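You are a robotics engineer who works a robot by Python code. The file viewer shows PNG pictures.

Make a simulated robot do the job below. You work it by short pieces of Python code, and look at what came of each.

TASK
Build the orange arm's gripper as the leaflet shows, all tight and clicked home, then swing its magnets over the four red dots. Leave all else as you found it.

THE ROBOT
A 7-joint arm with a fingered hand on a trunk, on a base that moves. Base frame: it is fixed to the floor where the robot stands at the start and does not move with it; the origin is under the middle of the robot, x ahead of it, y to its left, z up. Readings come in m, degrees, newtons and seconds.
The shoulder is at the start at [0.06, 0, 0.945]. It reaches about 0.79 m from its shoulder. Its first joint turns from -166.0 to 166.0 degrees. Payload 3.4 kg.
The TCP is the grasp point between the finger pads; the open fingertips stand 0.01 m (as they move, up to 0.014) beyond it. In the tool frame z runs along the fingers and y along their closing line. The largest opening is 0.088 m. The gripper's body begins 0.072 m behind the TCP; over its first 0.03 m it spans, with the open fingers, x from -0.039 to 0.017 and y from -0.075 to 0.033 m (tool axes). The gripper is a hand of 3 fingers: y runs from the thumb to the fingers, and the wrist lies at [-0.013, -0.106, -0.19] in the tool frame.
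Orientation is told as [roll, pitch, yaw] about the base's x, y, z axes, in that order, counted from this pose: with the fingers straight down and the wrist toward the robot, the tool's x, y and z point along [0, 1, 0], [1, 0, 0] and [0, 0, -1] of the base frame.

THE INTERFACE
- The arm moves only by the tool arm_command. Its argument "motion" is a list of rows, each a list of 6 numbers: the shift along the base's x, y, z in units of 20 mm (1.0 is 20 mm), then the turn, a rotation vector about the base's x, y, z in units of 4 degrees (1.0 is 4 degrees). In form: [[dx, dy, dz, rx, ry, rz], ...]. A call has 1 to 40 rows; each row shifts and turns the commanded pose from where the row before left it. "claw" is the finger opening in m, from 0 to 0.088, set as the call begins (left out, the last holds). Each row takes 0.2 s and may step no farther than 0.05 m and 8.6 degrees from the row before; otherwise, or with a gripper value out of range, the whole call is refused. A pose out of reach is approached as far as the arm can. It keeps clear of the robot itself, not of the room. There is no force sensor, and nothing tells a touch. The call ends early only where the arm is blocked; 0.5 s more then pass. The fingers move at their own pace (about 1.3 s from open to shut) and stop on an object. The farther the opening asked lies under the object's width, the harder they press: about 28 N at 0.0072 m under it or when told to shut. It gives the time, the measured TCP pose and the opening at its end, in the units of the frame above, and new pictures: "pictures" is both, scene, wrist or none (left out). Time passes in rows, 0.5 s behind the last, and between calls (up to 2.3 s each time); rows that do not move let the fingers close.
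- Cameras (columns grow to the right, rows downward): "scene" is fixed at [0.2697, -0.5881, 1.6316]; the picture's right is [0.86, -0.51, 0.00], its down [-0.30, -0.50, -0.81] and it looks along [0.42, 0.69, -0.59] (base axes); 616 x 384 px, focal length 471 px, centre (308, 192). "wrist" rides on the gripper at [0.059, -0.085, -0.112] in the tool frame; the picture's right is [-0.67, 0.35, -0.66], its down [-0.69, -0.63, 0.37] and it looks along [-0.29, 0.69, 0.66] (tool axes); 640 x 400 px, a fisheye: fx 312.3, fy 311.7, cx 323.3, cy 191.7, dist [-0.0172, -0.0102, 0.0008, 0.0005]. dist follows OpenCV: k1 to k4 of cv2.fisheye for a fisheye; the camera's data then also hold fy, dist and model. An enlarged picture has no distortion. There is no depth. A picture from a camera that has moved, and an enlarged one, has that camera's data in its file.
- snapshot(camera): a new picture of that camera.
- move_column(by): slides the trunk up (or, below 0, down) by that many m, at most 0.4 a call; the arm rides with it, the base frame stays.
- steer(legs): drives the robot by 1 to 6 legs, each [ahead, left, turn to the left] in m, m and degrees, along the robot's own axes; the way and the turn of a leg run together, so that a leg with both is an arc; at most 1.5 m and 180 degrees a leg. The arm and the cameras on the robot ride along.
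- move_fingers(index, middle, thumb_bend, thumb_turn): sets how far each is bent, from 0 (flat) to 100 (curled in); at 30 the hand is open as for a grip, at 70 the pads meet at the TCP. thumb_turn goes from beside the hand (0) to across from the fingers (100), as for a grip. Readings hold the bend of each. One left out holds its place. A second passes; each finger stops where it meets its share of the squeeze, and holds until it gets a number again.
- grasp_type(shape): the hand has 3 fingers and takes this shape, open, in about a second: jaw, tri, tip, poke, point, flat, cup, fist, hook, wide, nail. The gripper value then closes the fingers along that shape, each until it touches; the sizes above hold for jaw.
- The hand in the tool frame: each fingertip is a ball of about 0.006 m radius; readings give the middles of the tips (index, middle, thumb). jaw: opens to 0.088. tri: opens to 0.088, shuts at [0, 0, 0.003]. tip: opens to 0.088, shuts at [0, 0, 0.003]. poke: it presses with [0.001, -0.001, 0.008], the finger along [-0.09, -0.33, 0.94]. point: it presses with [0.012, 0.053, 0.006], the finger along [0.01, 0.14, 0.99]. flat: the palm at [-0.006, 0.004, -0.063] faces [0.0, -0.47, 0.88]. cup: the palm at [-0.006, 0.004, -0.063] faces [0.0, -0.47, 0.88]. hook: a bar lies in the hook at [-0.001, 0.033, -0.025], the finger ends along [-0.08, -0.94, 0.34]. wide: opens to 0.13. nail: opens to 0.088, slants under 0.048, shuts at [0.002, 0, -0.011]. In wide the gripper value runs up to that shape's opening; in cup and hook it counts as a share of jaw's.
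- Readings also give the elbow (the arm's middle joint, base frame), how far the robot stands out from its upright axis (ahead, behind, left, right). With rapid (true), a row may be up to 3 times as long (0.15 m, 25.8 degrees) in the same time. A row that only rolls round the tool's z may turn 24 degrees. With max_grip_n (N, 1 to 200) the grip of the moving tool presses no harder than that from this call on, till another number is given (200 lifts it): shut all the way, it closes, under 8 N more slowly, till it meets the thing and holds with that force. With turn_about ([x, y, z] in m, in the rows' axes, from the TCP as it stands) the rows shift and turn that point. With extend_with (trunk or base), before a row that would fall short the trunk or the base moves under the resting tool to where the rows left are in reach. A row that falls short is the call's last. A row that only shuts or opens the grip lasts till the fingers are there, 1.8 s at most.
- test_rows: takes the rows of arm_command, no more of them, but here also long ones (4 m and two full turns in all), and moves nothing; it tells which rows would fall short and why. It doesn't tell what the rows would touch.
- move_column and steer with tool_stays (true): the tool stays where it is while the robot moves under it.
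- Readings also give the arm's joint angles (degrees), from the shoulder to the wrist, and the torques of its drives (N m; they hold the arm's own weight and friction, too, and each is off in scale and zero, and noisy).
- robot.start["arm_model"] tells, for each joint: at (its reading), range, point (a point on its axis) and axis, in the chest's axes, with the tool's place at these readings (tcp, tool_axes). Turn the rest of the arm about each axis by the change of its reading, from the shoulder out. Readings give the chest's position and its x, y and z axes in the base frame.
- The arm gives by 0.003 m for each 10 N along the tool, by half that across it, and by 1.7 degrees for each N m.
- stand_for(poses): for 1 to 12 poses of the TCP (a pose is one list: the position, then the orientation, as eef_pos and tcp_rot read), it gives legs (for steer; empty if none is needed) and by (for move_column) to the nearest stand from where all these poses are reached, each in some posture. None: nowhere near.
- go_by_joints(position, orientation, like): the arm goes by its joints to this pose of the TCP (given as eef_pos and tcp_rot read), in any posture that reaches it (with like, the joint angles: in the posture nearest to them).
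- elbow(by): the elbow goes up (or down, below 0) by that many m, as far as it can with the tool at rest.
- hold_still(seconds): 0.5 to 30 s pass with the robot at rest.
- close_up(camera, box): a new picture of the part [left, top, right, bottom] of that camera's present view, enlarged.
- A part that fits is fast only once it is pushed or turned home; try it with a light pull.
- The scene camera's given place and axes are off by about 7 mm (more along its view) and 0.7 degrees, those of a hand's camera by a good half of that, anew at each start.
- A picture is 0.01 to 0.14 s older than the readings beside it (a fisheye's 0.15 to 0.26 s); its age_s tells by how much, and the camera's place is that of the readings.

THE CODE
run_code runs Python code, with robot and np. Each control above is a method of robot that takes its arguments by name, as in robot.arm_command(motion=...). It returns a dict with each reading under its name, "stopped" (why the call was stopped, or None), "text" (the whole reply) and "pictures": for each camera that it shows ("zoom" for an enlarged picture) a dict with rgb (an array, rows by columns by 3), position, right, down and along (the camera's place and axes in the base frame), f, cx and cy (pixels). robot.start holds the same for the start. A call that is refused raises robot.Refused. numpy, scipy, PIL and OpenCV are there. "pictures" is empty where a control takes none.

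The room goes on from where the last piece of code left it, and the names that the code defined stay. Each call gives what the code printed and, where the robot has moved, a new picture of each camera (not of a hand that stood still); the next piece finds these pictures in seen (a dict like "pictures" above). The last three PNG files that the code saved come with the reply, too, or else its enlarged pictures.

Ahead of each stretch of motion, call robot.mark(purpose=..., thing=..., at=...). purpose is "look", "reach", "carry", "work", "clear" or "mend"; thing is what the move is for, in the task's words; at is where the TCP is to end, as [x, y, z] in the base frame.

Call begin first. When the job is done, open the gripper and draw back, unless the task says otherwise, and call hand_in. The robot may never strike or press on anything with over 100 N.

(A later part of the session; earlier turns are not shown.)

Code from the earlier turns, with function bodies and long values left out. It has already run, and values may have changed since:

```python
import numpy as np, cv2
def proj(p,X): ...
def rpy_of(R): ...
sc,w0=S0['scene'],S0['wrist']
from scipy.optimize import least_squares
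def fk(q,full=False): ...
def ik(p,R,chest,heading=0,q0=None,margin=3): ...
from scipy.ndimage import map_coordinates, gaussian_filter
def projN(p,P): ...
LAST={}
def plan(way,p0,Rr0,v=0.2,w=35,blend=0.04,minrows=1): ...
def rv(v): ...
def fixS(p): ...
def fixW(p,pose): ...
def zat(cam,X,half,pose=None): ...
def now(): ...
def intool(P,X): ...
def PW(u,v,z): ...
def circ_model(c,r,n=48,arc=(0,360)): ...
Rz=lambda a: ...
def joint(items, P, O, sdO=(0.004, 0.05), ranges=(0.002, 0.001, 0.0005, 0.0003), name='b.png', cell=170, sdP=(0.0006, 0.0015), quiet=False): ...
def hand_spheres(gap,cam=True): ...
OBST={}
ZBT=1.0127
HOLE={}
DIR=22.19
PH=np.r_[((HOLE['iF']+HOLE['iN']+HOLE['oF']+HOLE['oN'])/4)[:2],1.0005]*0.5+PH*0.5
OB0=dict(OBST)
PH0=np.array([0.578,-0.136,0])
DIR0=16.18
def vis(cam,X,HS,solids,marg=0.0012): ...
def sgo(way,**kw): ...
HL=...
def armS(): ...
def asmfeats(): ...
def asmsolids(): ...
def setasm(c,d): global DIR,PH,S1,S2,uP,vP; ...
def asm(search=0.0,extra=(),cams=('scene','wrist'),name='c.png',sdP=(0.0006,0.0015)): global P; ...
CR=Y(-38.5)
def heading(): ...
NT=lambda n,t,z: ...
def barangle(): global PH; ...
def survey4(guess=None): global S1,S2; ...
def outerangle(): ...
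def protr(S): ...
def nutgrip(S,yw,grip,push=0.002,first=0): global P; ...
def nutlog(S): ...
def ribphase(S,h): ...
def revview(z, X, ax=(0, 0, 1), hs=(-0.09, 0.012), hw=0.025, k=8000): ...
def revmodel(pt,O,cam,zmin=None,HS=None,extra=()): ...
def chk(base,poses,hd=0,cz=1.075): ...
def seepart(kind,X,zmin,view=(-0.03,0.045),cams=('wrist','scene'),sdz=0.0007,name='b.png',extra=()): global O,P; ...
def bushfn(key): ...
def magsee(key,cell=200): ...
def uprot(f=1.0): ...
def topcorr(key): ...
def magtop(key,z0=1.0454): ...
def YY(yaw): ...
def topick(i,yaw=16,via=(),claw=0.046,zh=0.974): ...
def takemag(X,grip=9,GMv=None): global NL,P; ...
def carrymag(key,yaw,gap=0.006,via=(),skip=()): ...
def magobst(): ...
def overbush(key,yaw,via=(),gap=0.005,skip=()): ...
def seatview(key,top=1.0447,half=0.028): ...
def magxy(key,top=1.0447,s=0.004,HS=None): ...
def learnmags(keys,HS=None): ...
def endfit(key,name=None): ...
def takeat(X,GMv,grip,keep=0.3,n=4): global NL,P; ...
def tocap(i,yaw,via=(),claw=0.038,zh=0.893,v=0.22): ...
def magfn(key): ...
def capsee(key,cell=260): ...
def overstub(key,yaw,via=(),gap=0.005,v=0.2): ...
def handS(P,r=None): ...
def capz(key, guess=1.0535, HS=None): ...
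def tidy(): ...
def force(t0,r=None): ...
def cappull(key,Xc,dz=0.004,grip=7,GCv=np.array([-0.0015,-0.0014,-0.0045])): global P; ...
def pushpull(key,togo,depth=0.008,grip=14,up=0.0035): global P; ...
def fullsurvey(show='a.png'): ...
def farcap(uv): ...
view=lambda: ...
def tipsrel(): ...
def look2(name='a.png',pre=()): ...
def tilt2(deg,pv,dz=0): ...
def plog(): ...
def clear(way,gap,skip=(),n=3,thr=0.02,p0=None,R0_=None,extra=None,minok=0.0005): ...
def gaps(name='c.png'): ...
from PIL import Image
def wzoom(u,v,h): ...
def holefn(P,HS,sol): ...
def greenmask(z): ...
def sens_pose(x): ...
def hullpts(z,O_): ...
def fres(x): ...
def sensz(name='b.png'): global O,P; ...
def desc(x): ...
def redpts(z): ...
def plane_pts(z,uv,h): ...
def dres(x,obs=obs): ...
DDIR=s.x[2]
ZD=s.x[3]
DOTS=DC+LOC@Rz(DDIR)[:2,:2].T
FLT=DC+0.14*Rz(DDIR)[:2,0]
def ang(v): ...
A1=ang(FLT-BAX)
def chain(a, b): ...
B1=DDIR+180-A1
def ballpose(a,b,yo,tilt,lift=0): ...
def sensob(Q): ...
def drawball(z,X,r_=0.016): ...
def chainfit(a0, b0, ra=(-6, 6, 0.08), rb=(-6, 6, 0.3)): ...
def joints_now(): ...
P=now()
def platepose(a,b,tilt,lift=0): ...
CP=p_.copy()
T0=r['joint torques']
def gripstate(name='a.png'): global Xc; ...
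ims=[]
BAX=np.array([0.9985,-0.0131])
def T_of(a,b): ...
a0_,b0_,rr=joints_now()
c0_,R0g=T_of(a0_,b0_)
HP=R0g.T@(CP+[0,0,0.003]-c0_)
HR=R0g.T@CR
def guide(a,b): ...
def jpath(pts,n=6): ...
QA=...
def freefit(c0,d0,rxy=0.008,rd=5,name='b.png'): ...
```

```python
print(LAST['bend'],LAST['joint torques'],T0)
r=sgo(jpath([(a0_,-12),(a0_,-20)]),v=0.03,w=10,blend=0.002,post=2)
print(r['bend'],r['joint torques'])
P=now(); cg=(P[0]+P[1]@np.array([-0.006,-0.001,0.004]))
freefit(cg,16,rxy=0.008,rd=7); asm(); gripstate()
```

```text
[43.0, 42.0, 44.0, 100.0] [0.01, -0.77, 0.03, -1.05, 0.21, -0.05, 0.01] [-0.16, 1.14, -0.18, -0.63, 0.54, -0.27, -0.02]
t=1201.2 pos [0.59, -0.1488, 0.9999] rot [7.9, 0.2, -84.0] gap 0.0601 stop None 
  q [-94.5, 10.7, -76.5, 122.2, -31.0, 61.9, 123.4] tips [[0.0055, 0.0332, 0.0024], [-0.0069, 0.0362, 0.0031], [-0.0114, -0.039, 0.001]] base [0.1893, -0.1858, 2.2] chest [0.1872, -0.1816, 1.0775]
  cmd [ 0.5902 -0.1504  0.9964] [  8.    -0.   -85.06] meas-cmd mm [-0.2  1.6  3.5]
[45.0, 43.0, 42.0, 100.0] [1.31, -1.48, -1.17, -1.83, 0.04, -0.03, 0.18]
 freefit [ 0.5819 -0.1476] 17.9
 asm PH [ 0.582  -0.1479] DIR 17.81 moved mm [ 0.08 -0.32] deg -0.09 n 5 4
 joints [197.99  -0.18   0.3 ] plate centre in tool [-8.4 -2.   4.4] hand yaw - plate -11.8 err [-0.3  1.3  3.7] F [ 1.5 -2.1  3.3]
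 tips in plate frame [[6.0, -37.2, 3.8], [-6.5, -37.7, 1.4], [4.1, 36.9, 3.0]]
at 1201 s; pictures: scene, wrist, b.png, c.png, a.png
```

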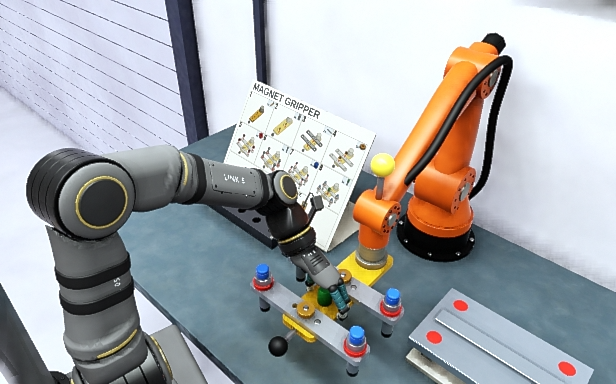

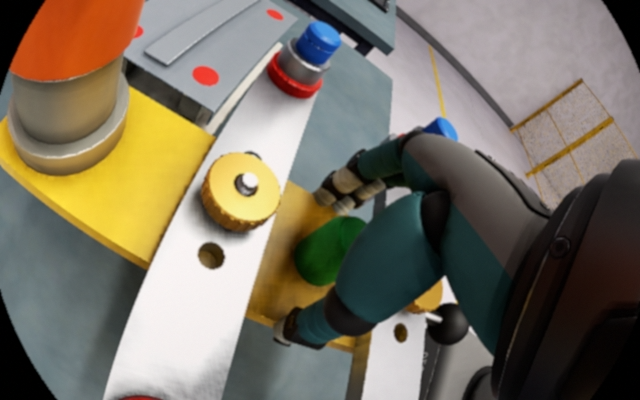

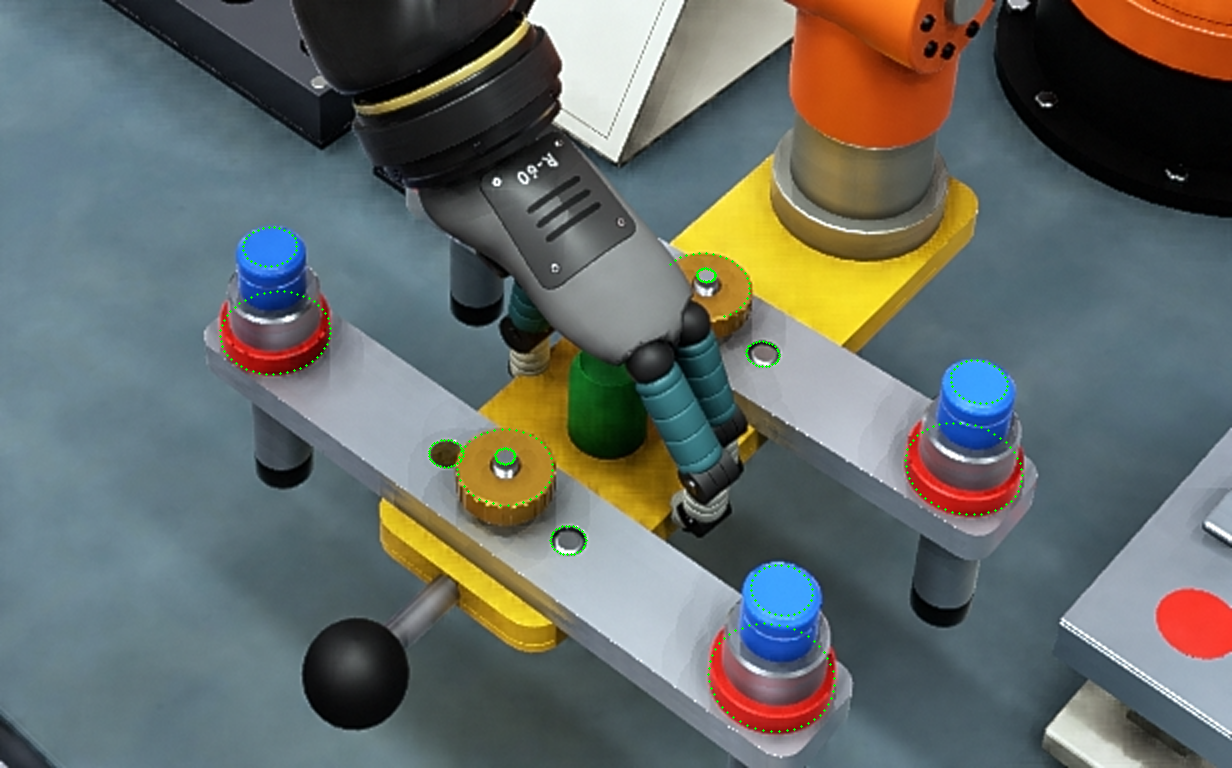

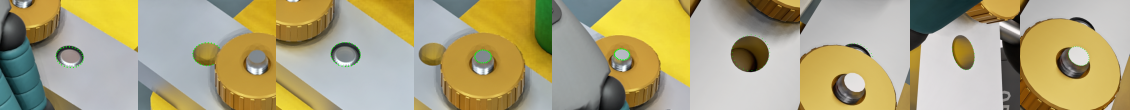

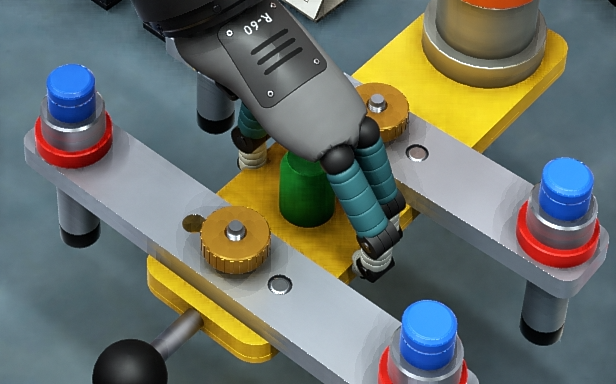

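```python
r=sgo(jpath([(a0_,-20),(a0_,-28)]),v=0.03,w=10,blend=0.002,post=2)
print(r['bend'],r['joint torques'])
P=now(); cg=(P[0]+P[1]@np.array([-0.009,-0.002,0.004]))
freefit(cg,12,rxy=0.007,rd=7); asm(); gripstate()
```

```text
t=1203.0 pos [0.5877, -0.1331, 1.0005] rot [7.8, 0.1, -92.1] gap 0.0605 stop None 
  q [-88.1, 18.8, -70.4, 116.6, -20.7, 66.7, 124.3] tips [[0.0041, 0.0352, 0.0027], [-0.0058, 0.0387, 0.0033], [-0.0159, -0.0358, 0.0002]] base [0.1893, -0.1859, 2.2] chest [0.1859, -0.1835, 1.0779]
  cmd [ 0.5899 -0.1314  0.9964] [  8.    -0.   -93.06] meas-cmd mm [-2.2 -1.7  4.1]
[44.0, 40.0, 43.0, 100.0] [-0.31, -3.16, 0.02, -3.41, 0.73, -1.24, 0.38]
 freefit [ 0.5775 -0.1326] 15.0
 asm PH [ 0.5774 -0.1327] DIR 14.87 moved mm [-0.11 -0.14] deg -0.13 n 5 4
 joints [196.32  -1.45   0.3 ] plate centre in tool [-10.6  -0.    3.7] hand yaw - plate -17.0 err [-2.5 -1.7  3.3] F [1.4 3.5 8. ]
 tips in plate frame [[3.5, -37.9, 2.9], [-6.8, -38.4, 1.0], [4.9, 35.9, 2.7]]
at 1203 s; pictures: scene, wrist, b.png, c.png, a.png
```

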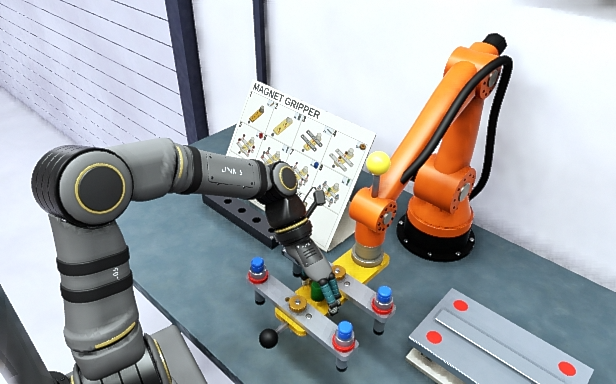

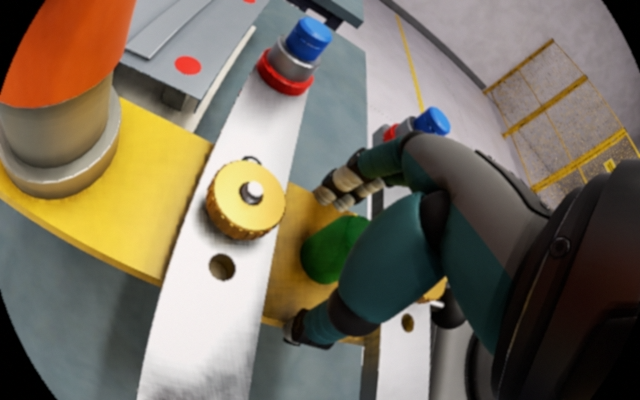

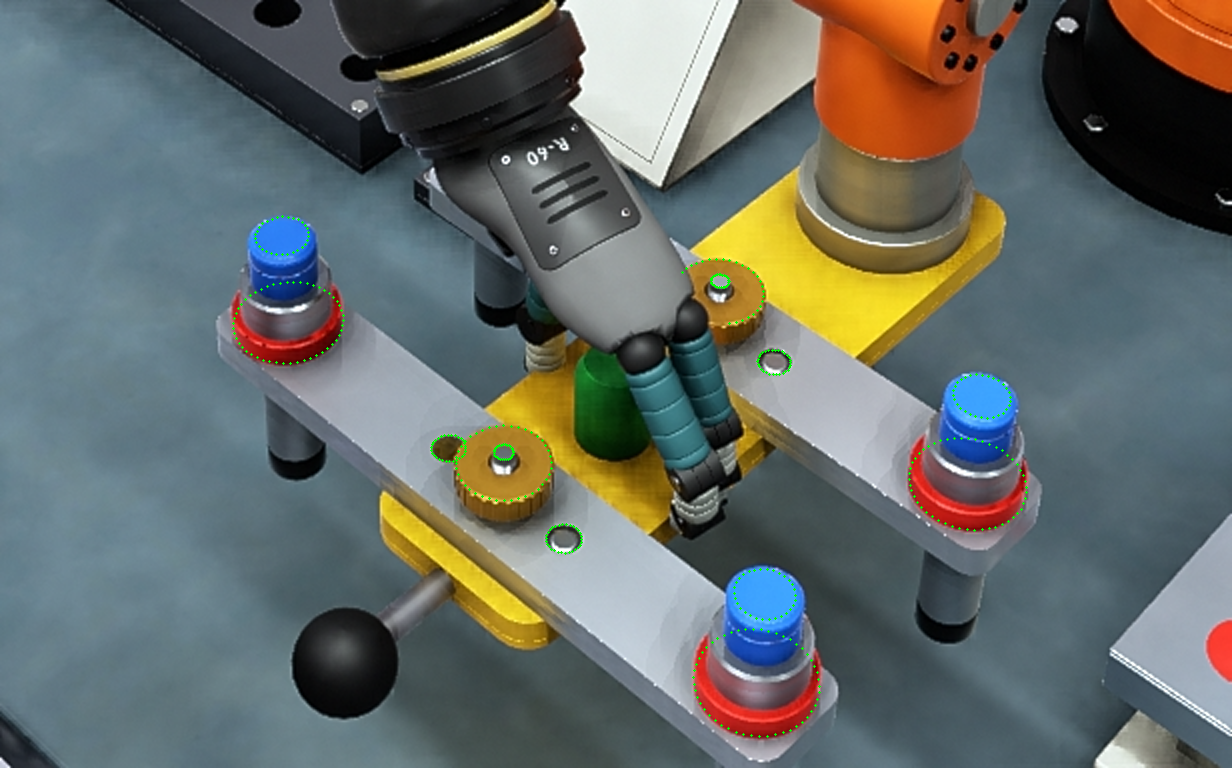

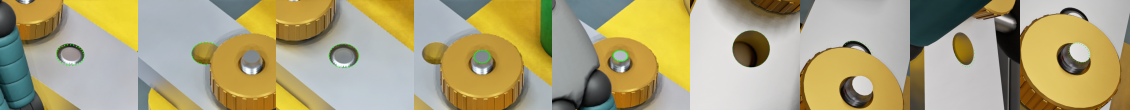

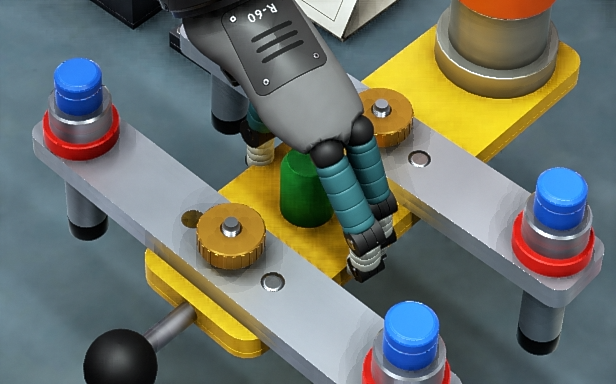

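```python
def setguide(dz=0.0):
    global a0_,b0_,HP,HR
    a0_,b0_,_=joints_now(); c0_,R0g=T_of(a0_,b0_); HP=R0g.T@(CP+[0,0,dz]-c0_); HR=R0g.T@CR
def refit(dg,rd=6,rxy=0.007):
    global P
    g=intool(P,np.r_[PH[:2],0.9946]); P=now(); freefit(P[0]+P[1]@g,dg,rxy=rxy,rd=rd); asm(); gripstate()
setguide(0.001)
r=sgo(jpath([(a0_,b0_),(a0_,b0_-12)]),v=0.035,w=12,blend=0.002,post=2)
print(r['bend'],r['joint torques'])
refit(DIR-8,rd=7)
```

```text
t=1205.2 pos [0.5823, -0.1048, 1.0] rot [7.6, -0.1, -104.1] gap 0.0613 stop None 
  q [-82.8, 27.0, -65.4, 108.6, -10.2, 75.7, 129.3] tips [[0.0054, 0.0343, 0.0032], [-0.0073, 0.038, 0.0029], [-0.0141, -0.0379, 0.0007]] base [0.1893, -0.1857, 2.2] chest [0.1867, -0.1822, 1.0773]
  cmd [ 0.5854 -0.1055  0.9974] [   8.     -0.   -105.06] meas-cmd mm [-3.1  0.7  2.6]
[44.0, 41.0, 42.0, 100.0] [0.57, -5.61, -2.87, -4.62, -0.28, -0.8, 0.47]
 freefit [ 0.5726 -0.1022] 2.47
 asm PH [ 0.5729 -0.1027] DIR 2.54 moved mm [ 0.25 -0.46] deg 0.08 n 5 4
 joints [196.27 -13.72   0.3 ] plate centre in tool [-11.    0.    4.1] hand yaw - plate -16.6 err [-2.5  0.3  2.8] F [-1.   1.3 22.4]
 tips in plate frame [[5.6, -37.5, 3.1], [-7.5, -37.4, 1.7], [7.5, 37.3, 3.0]]
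at 1205 s; pictures: scene, wrist, b.png, c.png, a.png
```

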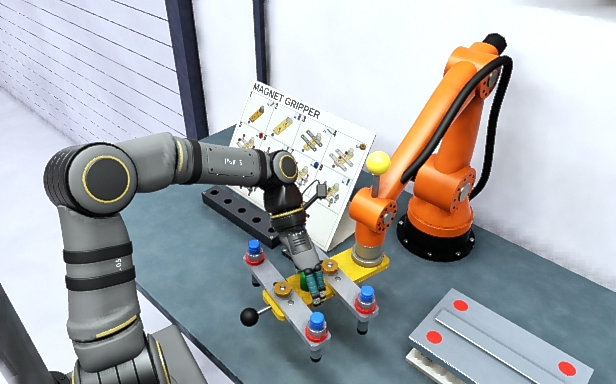

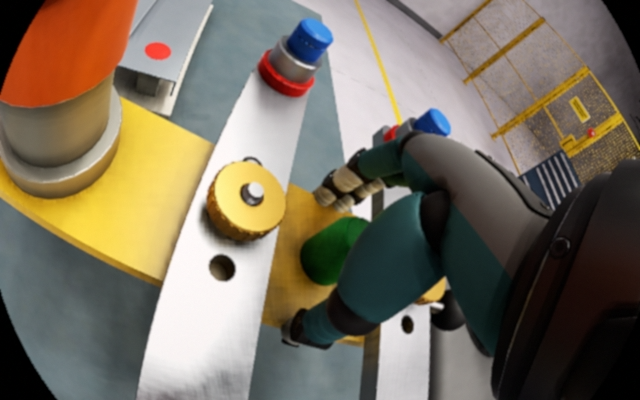

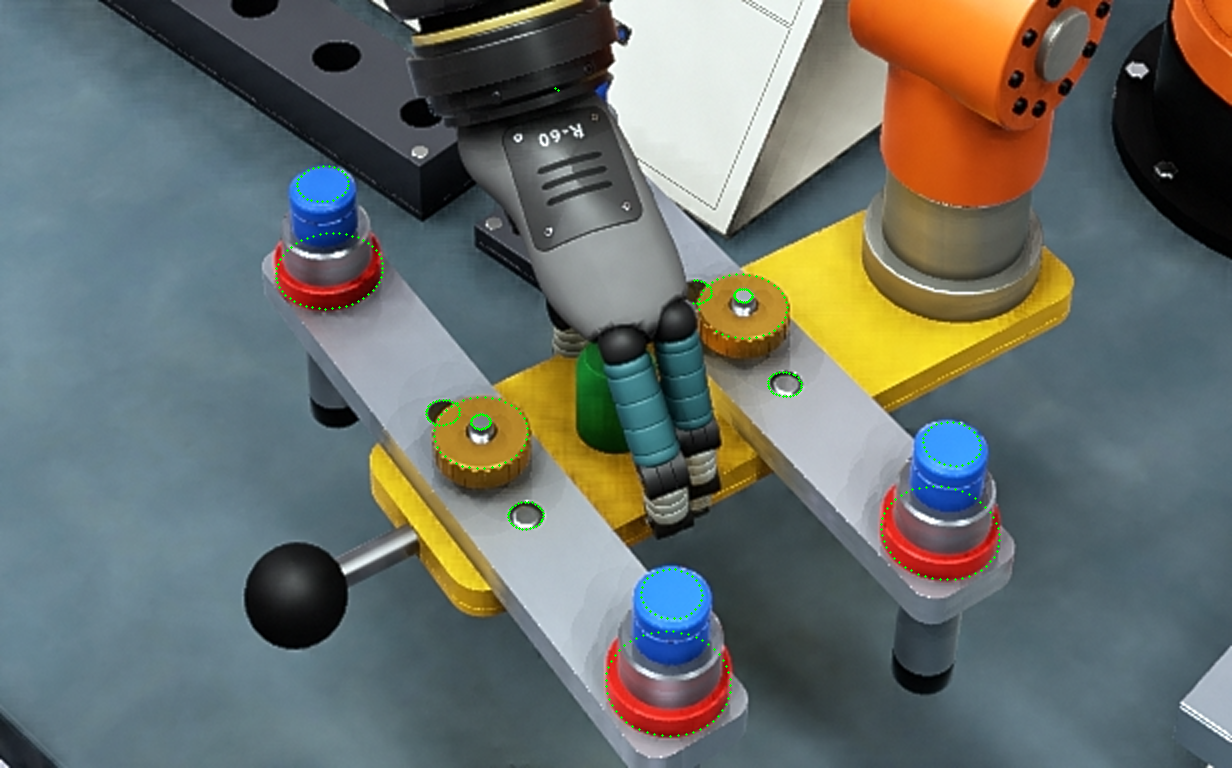

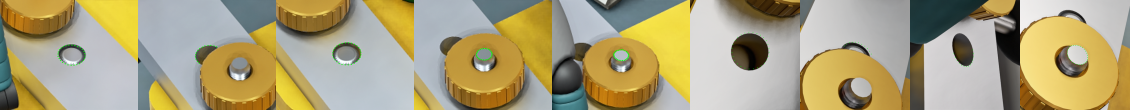

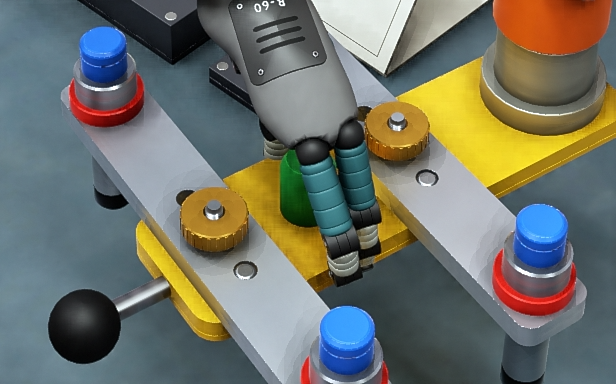

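```python
def moveobst():
    Rr=Rz(DIR0-DIR); c=np.r_[PH[:2],0].copy()
    for k in ['plate','barIn','studs','blackball','barOut','nuts']:
        OBST[k]=(lambda f,Rr,c:(lambda Q:f((Q-c)@Rr.T+PH0)))(OB0[k],Rr,c)
    fl0=np.array(PH0)[:2]+0.14*Rz(DIR0)[:2,0]; Ra=Rz(ang(fl0-BAX)-ang(PW(.14,0,0)[:2]-BAX)); bx=np.r_[BAX,0]
    for k in ['owrist','yellow','oarm']:
        OBST[k]=(lambda f,Ra:(lambda Q:f((Q-bx)@Ra.T+bx)))(OB0[k],Ra)
moveobst(); print(PH0,DIR0)
A1=ang(FLT-BAX); B1=DDIR+180-A1; print(A1,B1)
ASM=np.array([[HL[k][0],HL[k][1],z,r_] for k in ('iF','iN','oF','oN') for z,r_ in ((0.953,0.010),(0.975,0.010),(1.008,0.026),(1.044,0.014))]+[[-0.118,0,0.9946,0.016],[0,0,0.96,0.009]])
aS,bS,_=joints_now(); PHk,DIRk=PH.copy(),DIR
c0_,R0g=T_of(aS,bS); HP=R0g.T@(CP-c0_); HR=R0g.T@CR; print('grip in plate frame',HP,rpy_of(HR))
def guide2(a,b,tw):
    # tw: share of the wind-up taken out again
    c,R=T_of(a,b); piv=np.array([0,-0.037,HP[2]]); Rt=Rz(tw*15); return c+R@(piv+Rt@(HP-piv)),R@Rt@HR
print(R0g.T@(guide2(aS,bS,1)[0]-c0_))
q=np.array(LAST['joint angles'])
for a,b,tw in ((aS,-30,0.3),(aS,-45,0.6),(aS,-55,0.8),(aS,-65.5,1),(aS+15,-65.5,1),(aS+35,-65.5,1),(aS+50,-65.5,1),(A1,B1,1)):
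    c,R=T_of(a,b); setasm(c[:2],a+b-180); Q=c+ASM[:,:3]@R.T
    o1={k:round(float((OBST[k](Q)-ASM[:,3]).min())*1000) for k in ('leaflet','holder','rack','blank','wall','post','leafbase','rib','obase')}
    p_,R_=guide2(a,b,tw); S,names=hand_spheres(0.07); W=p_+S[:,:3]@R_.T
    o2={k:round(float((OBST[k](W)-S[:,3]).min())*1000) for k in ('leaflet','owrist','yellow','oarm','obase','topiF','topoF','barIn','barOut')}
    q,err=ik(p_,R_,np.array(LAST['chest position']),heading(),q); pts=fk(q,True)[2]
    print(round(a),b,'asm',{k:v for k,v in o1.items() if v<70},'hand',{k:v for k,v in o2.items() if v<70},q.round(0),round(float(np.linalg.norm(pts[5]-pts[1])),3))
setasm(PHk,DIRk)
wayT=[guide2(aS,b,tw) for b,tw in zip(np.linspace(bS,-65.5,18)[1:],np.linspace(0,1,18)[1:])]
wayW=[guide2(a,-65.5,1) for a in np.linspace(aS,A1,20)[1:]]
print(robot.test_rows(motion=plan(wayT+wayW,CP,CR,0.15,35,0.002)[0][:40])['text'])
```

```text
[ 0.578 -0.136  0.   ] 16.18
261.83281379942184 -65.53175346670011
grip in plate frame [ 0.0147 -0.0028  0.9974] [   8.       -0.     -107.6026]
[ 0.0053 -0.0002  0.9974]
196 -30 asm {} hand {'owrist': 44, 'oarm': 53, 'topiF': 41, 'topoF': 39, 'barIn': 3, 'barOut': 12} [-77.  36. -61.  97.   0.  86. 137.] 0.43
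196 -45 asm {} hand {'owrist': 48, 'oarm': 60, 'topiF': 44, 'topoF': 36, 'barIn': 9, 'barOut': 13} [-70.  44. -57.  85.   9.  97. 144.] 0.47
196 -55 asm {'rack': 64} hand {'owrist': 54, 'oarm': 64, 'topiF': 46, 'topoF': 34, 'barIn': 13, 'barOut': 13} [-65.  49. -55.  74.  14. 104. 149.] 0.498
196 -65.5 asm {'leaflet': 58, 'holder': 69, 'rack': 63} hand {'owrist': 61, 'oarm': 68, 'topiF': 47, 'topoF': 32, 'barIn': 16, 'barOut': 14} [-57.  55. -52.  61.  20. 112. 157.] 0.528
211 -65.5 asm {'blank': 69} hand {'oarm': 68, 'topiF': 47, 'topoF': 32, 'barIn': 16, 'barOut': 14} [-61.  44. -56.  84.   5.  92. 137.] 0.471
231 -65.5 asm {'blank': 21} hand {'oarm': 68, 'topiF': 47, 'topoF': 32, 'barIn': 16, 'barOut': 14} [-51.  39. -58.  92.  -6.  70. 112.] 0.446
246 -65.5 asm {'blank': 18} hand {'oarm': 68, 'topiF': 47, 'topoF': 32, 'barIn': 16, 'barOut': 14} [-33.  42. -52.  84.  -5.  57.  91.] 0.472
262 -65.53175346670011 asm {'blank': 18} hand {'oarm': 68, 'topiF': 47, 'topoF': 32, 'barIn': 16, 'barOut': 14} [-11.  53. -42.  59.   1.  54.  70.] 0.532
every row is in reach
fingertips at the last pose, as now bent (base frame): [[0.84, -0.38, 0.996], [0.829, -0.387, 0.994], [0.804, -0.315, 0.995]]
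at 1205 s; pictures: scene, wrist
```

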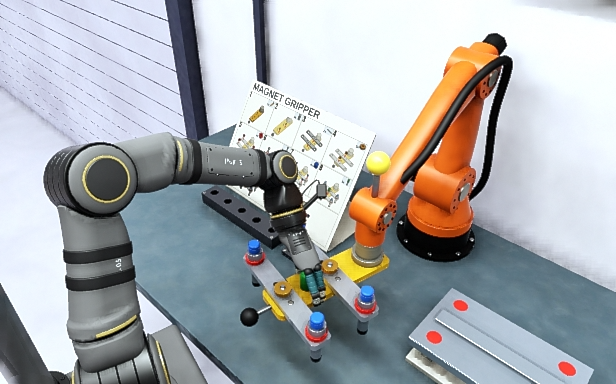

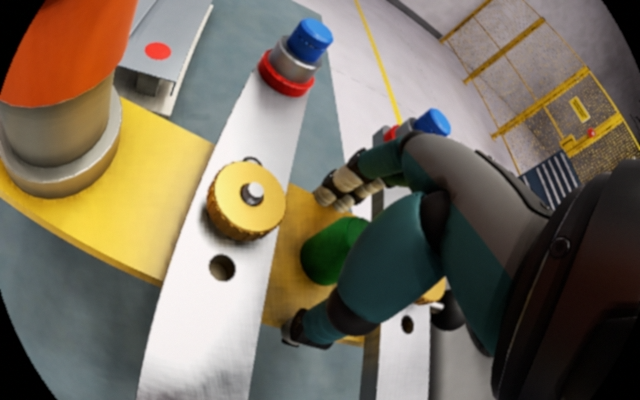

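```python
def guide2(a,b,tw):
    c,R=T_of(a,b); piv=np.array([0,-0.037,HP[2]]); Rt=Rz(tw*15); return c+R@(piv+Rt@(HP-piv)+tw*np.array([-0.003,0,0])),R@Rt@HR
wayT=[guide2(aS,b,tw) for b,tw in zip(np.linspace(bS,-64,18)[1:],np.minimum(1,np.linspace(0,1.3,18)[1:]))]
r=sgo(wayT,v=0.06,w=22,blend=0.002,post=2)
print(r['bend'],r['joint torques'])
P=now(); freefit(P[0]+P[1]@np.array([-0.002,-0.001,0.004]),aS-64-180,rxy=0.008,rd=5); asm(); gripstate()
```

```text
t=1208.6 pos [0.6189, 0.0054, 0.9987] rot [7.7, -0.4, -140.0] gap 0.0595 stop None 
  q [-58.6, 55.0, -53.7, 62.3, 19.4, 111.6, 154.6] tips [[0.0054, 0.0343, 0.0032], [-0.0081, 0.0367, 0.0023], [-0.0006, -0.0383, 0.0021]] base [0.1893, -0.1857, 2.2] chest [0.1881, -0.182, 1.0781]
  cmd [0.6178 0.0046 0.9974] [   8.     -0.   -140.33] meas-cmd mm [1.1 0.8 1.3]
[44.0, 44.0, 44.0, 99.0] [-0.44, -8.03, -1.67, -1.46, 0.29, 0.17, 0.0]
 freefit [0.6201 0.0085] -48.53
 asm PH [0.6203 0.0077] DIR -48.41 moved mm [ 0.25 -0.81] deg 0.12 n 4 3
 joints [196.39 -64.8    0.3 ] plate centre in tool [-0.7 -3.3  4.7] hand yaw - plate -1.5 err [0.1 1.  2. ] F [-3.5  1.2 19.8]
 tips in plate frame [[4.8, -37.7, 2.5], [-8.8, -39.7, 1.6], [0.7, 35.0, 2.3]]
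at 1209 s; pictures: scene, wrist, b.png, c.png, a.png
```

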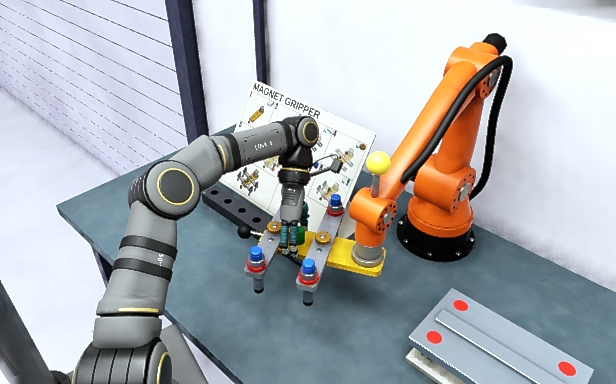

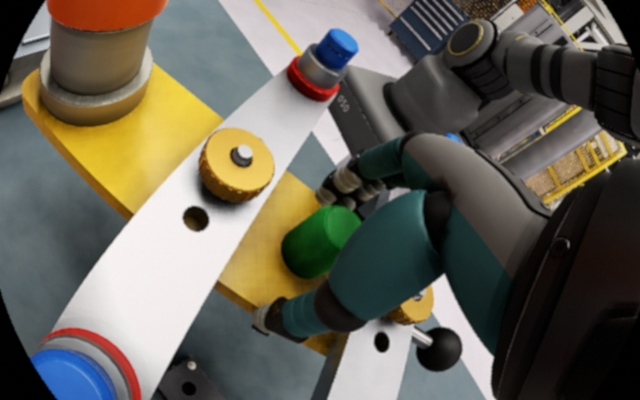

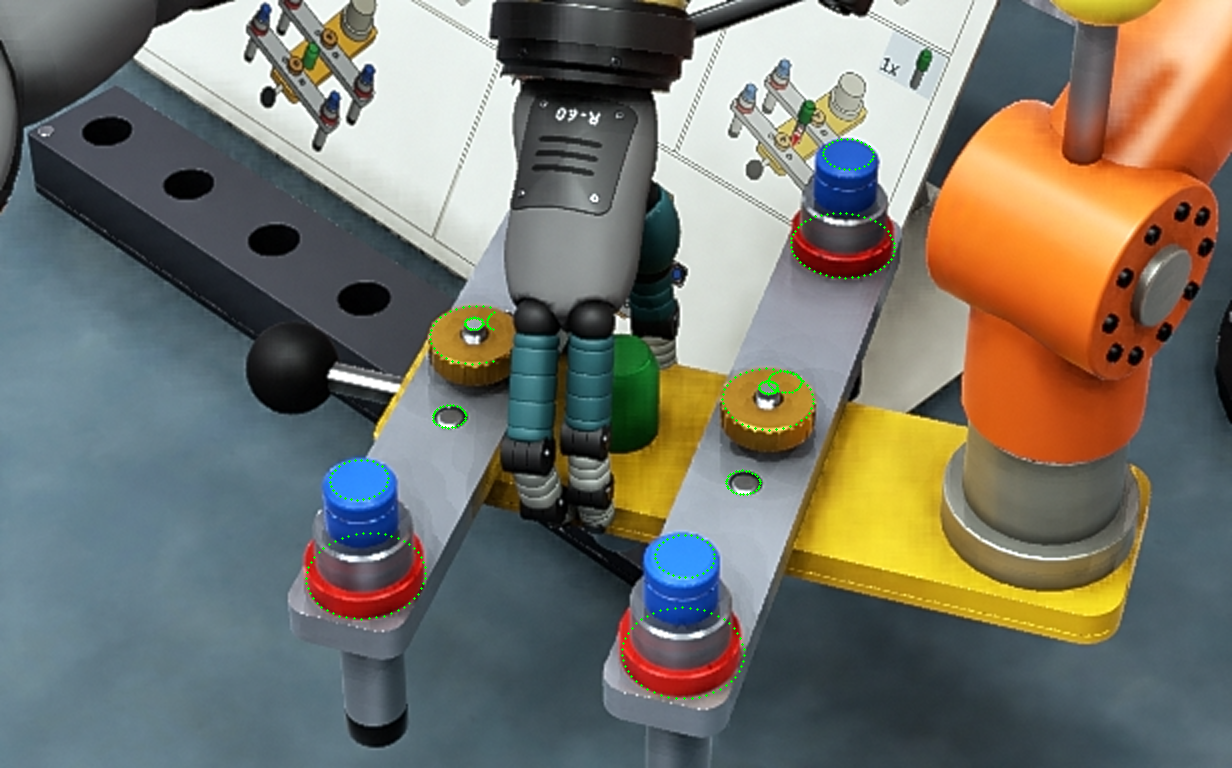

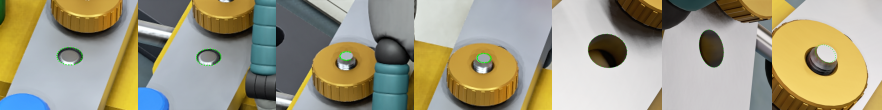

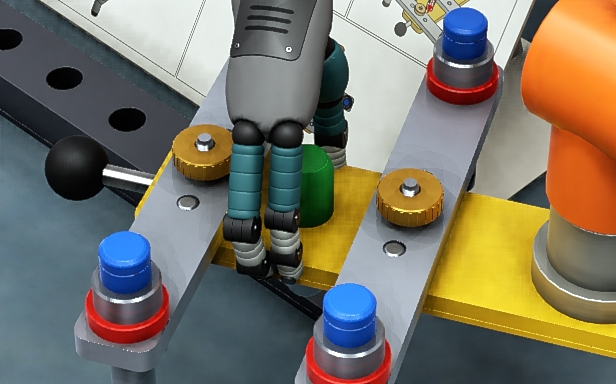

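```python
wayW=[guide2(a,b,1) for a,b in zip(np.linspace(aS,A1-3,22)[1:],np.maximum(-65.5,np.linspace(-64,-70,22)[1:]))]
r=sgo(wayW,v=0.09,w=20,blend=0.002,post=2)
print(r['bend'],r['joint torques'])
P=now(); freefit(P[0]+P[1]@np.array([-0.002,-0.001,0.004]),DDIR-3,rxy=0.008,rd=5); asm(); gripstate()
def dotoff():
    for k,i in (('iF',0),('oF',1),('iN',2),('oN',3)): print(' ',k,'magnet - dot mm (u,v)',((HOLE[k][:2]-DOTS[i])@Rz(DDIR)[:2,:2]*1000).round(1),end=';')
    print()
dotoff()
```

```text
t=1214.3 pos [0.8064, -0.3412, 1.0006] rot [7.6, -0.5, -79.0] gap 0.0595 stop None 
  q [-15.8, 49.3, -44.7, 66.4, -0.4, 53.0, 73.2] tips [[0.0039, 0.0349, 0.0024], [-0.0072, 0.0364, 0.0035], [-0.0012, -0.0387, 0.0018]] base [0.1894, -0.1858, 2.2] chest [0.1885, -0.1825, 1.0781]
  cmd [ 0.8065 -0.3394  0.9974] [  8.    -0.   -79.27] meas-cmd mm [-0.1 -1.8  3.2]
[43.0, 43.0, 44.0, 100.0] [0.57, -9.6, -2.0, -2.96, 0.28, 0.12, 0.01]
 freefit [ 0.8041 -0.3388] 13.8
 asm PH [ 0.806  -0.3398] DIR 13.87 moved mm [ 1.9  -1.01] deg 0.07 n 3 3
 joints [259.07 -65.2    0.3 ] plate centre in tool [-2.3 -1.7  5.3] hand yaw - plate -2.7 err [ 1.3 -1.7  2.8] F [-13.4   6.1  20.5]
 tips in plate frame [[4.0, -36.8, 4.0], [-6.9, -37.8, 1.5], [2.3, 37.0, 3.3]]
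  iF magnet - dot mm (u,v) [-9.1 10.4];  oF magnet - dot mm (u,v) [-7.9 15.2];  iN magnet - dot mm (u,v) [-13.8  10.6];  oN magnet - dot mm (u,v) [-14.5  15. ];
at 1215 s; pictures: scene, wrist, b.png, c.png, a.png
```

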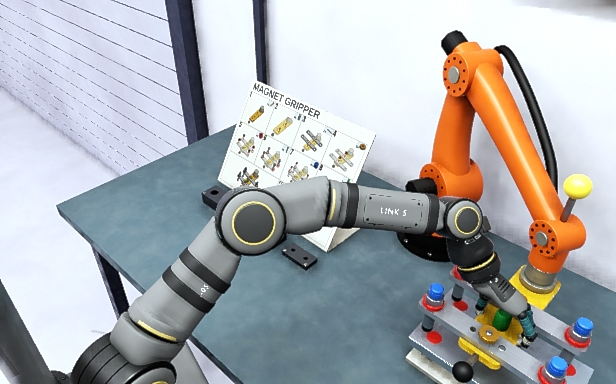

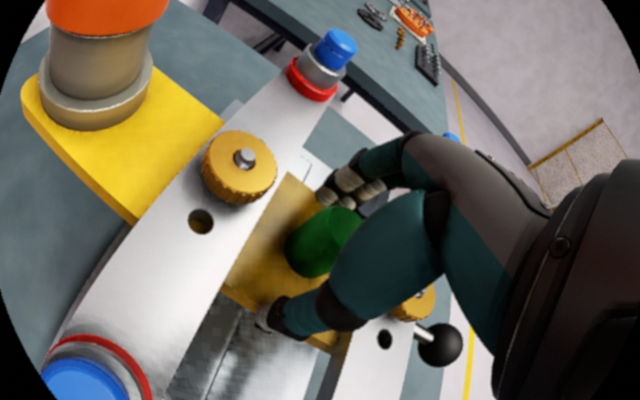

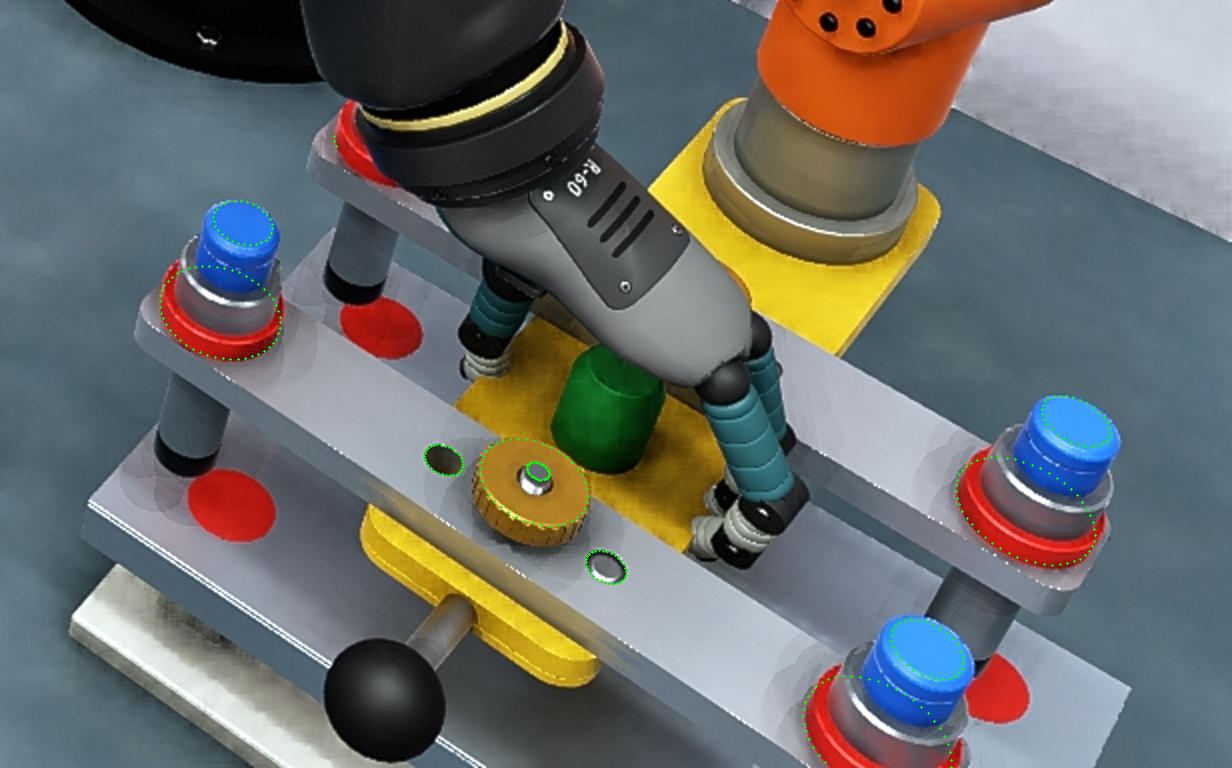

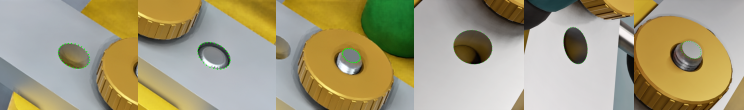

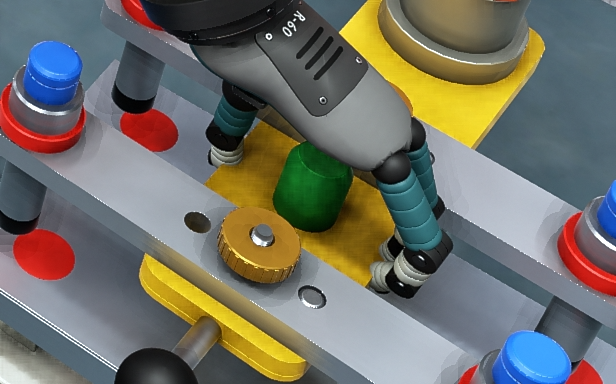

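```python
def scenefit(name='c.png'):
    global P
    HS=np.vstack([handS(P),armS()]); sol=asmsolids(); c=np.r_[PH[:2],0]; Rr=Rz(DIR); it=[]; cam=fixS(sc)
    F_=[(Xl,r_) for Xl,r_,k in asmfeats()]+[(np.array([*HL[k],ZBT+0.0002]),0.018) for k in ('iF','iN','oF','oN')]
    for Xl,r_ in F_:
        X_=c+Rr@Xl; uv=proj(cam,X_)
        if not(8<uv[0]<608 and 8<uv[1]<376): continue
        Q,T=circ_model(Xl,r_,max(28,int(r_*4500))); ok=vis(cam['position'],c+Q@Rr.T,HS,sol if r_<0.01 else [],0.003)
        if r_>0.01:
            dcam=(cam['position']-X_)[:2]; ok&=((Q-Xl)@Rr.T)[:,:2]@dcam>0.2*r_*np.linalg.norm(dcam)
        if ok.sum()<10: continue
        it.append((fixS(zat('scene',X_,r_+0.008)),(Q[ok],T[ok]),True,False))
    _,A=joint(it,P,(c,Rr),sdO=(np.array([.003,.003,.00005]),np.array([1e-5,1e-5,0.02])),ranges=(0.0012,0.0008,0.0005,0.0003),name=name,cell=150)
    setasm(A[0],np.degrees(np.arctan2(A[1][1,0],A[1][0,0]))); print(' scenefit',PH[:2].round(4),round(DIR,2),np.round(joints_now(),4))
setasm(np.array([0.8041,-0.3388]),13.8); scenefit(); scenefit(); dotoff()
def tips_overlay(name='a.png'):
    ims=[]
    for k,i in (('iF',0),('oF',1),('iN',2)):
        z=fixS(zat('scene',np.r_[DOTS[i]*0.5+HOLE[k][:2]*0.5,0.937],0.03)); im=z['rgb'].copy()
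        for Xq,r_,col in ((np.r_[HOLE[k][:2],0.945],0.009,(0,255,0)),(np.r_[DOTS[i],ZD],0.0138,(255,255,0)),(np.r_[HOLE[k][:2],ZD],0.009,(0,255,255))):
            for uv in projN(z,circ_model(Xq,r_,40)[0]): cv2.circle(im,(int(round(uv[0])),int(round(uv[1]))),1,col,-1)
        ims.append(im[:,90:526])
    Image.fromarray(np.hstack(ims)).save(name)
tips_overlay()
```

```text
joint dP [0. 0. 0.] dO [ 0.87 -1.66 -0.  ] [ 0.  0. -0.] res [0.31, 0.27, 0.2, 0.1, 0.04]
 scenefit [ 0.805  -0.3405] 13.78 [258.924  -65.144    0.2996]
 joint dP [0. 0. 0.] dO [ 0.13  0.08 -0.  ] [-0.   0.   0.1] res [0.32, 0.06, 0.16, 0.14, 0.03]
 scenefit [ 0.8051 -0.3404] 13.83 [258.935  -65.1035   0.2994]
  iF magnet - dot mm (u,v) [-10.1  10.1];  oF magnet - dot mm (u,v) [-8.8 14.9];  iN magnet - dot mm (u,v) [-14.8  10.3];  oN magnet - dot mm (u,v) [-15.6  14.7];
at 1215 s; pictures: c.png, a.png
```

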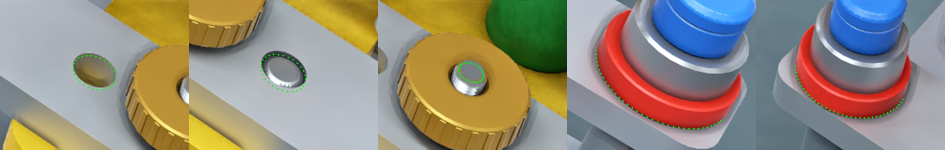

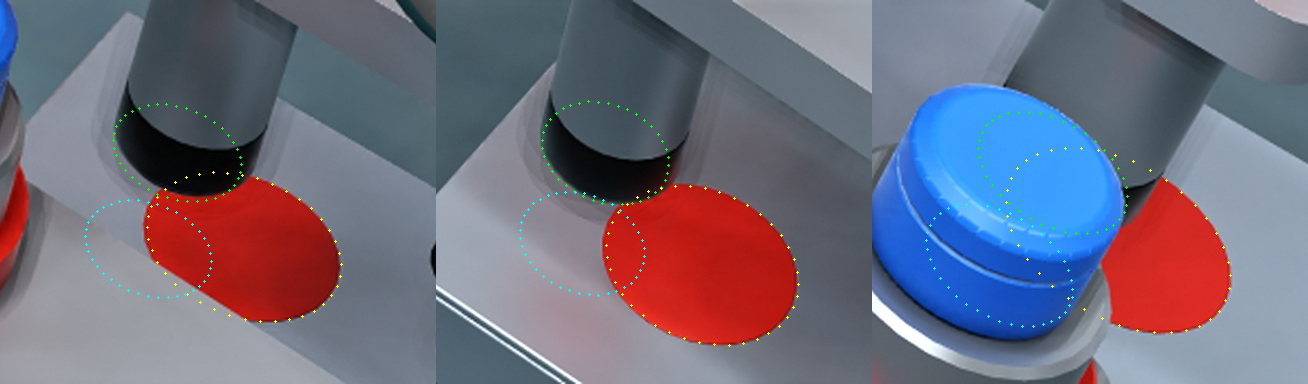

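```python
MK=(('iF',0),('oF',1),('iN',2),('oN',3))
def delta(x,pts):
    fl=PW(.14,0,0)[:2]; pts=fl+(pts-fl)@Rz(x[1])[:2,:2].T; return BAX+(pts-BAX)@Rz(x[0])[:2,:2].T
def bestdelta(off=np.zeros(2)):
    Mg=np.array([HOLE[k][:2] for k,i in MK])+off
    s=least_squares(lambda x:(delta(x,Mg)-DOTS).ravel(),[0,0]); print(' delta deg',s.x.round(2),'left mm',(np.linalg.norm(s.fun.reshape(4,2),axis=1)*1000).round(1)); return s.x
dx=bestdelta(np.array([0.0005,0.0004]))
def dpose(x,s):
    return np.r_[delta(x*s,CP[None,:2])[0],CP[2]],Rz((x[0]+x[1])*s)@CR
r=sgo([dpose(dx,s_) for s_ in (0.5,1.0)],v=0.025,w=8,blend=0.002,post=2)
P=now(); c_=delta(dx,PH[None,:2])[0]; freefit(c_,DIR+dx.sum(),rxy=0.004,rd=2); scenefit(); dotoff(); bestdelta(); tips_overlay()
```

```text
delta deg [ 2.62 -0.2 ] left mm [1.6 1.3 2.3 1.6]
t=1217.0 pos [0.8203, -0.3479, 0.9994] rot [7.7, -0.1, -76.5] gap 0.0584 stop None 
  q [-11.8, 51.4, -42.5, 61.0, 1.0, 53.4, 69.6] tips [[0.0038, 0.0358, 0.003], [-0.008, 0.0371, 0.0017], [-0.0012, -0.0387, 0.0018]] base [0.1893, -0.1858, 2.2] chest [0.1883, -0.184, 1.0776]
  cmd [ 0.8214 -0.3473  0.9974] [  8.    -0.   -76.85] meas-cmd mm [-1.1 -0.6  2. ]
 freefit [ 0.8196 -0.3474] 16.25
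 joint dP [0. 0. 0.] dO [-0.24 -0.22 -0.  ] [-0.   0.  -0.1] res [0.05, 0.21, 0.19, 0.03, 0.33, 0.37]
 scenefit [ 0.8194 -0.3476] 16.16 [261.4057 -65.2433   0.2989]
  iF magnet - dot mm (u,v) [-2.4  1.2];  oF magnet - dot mm (u,v) [-1.3  2. ];  iN magnet - dot mm (u,v) [1.  1.4];  oN magnet - dot mm (u,v) [0.1 1.7];
 delta deg [ 0.23 -0.14] left mm [1.6 1.3 2.3 1.6]
at 1217 s; pictures: scene, wrist, b.png, c.png, a.png
```

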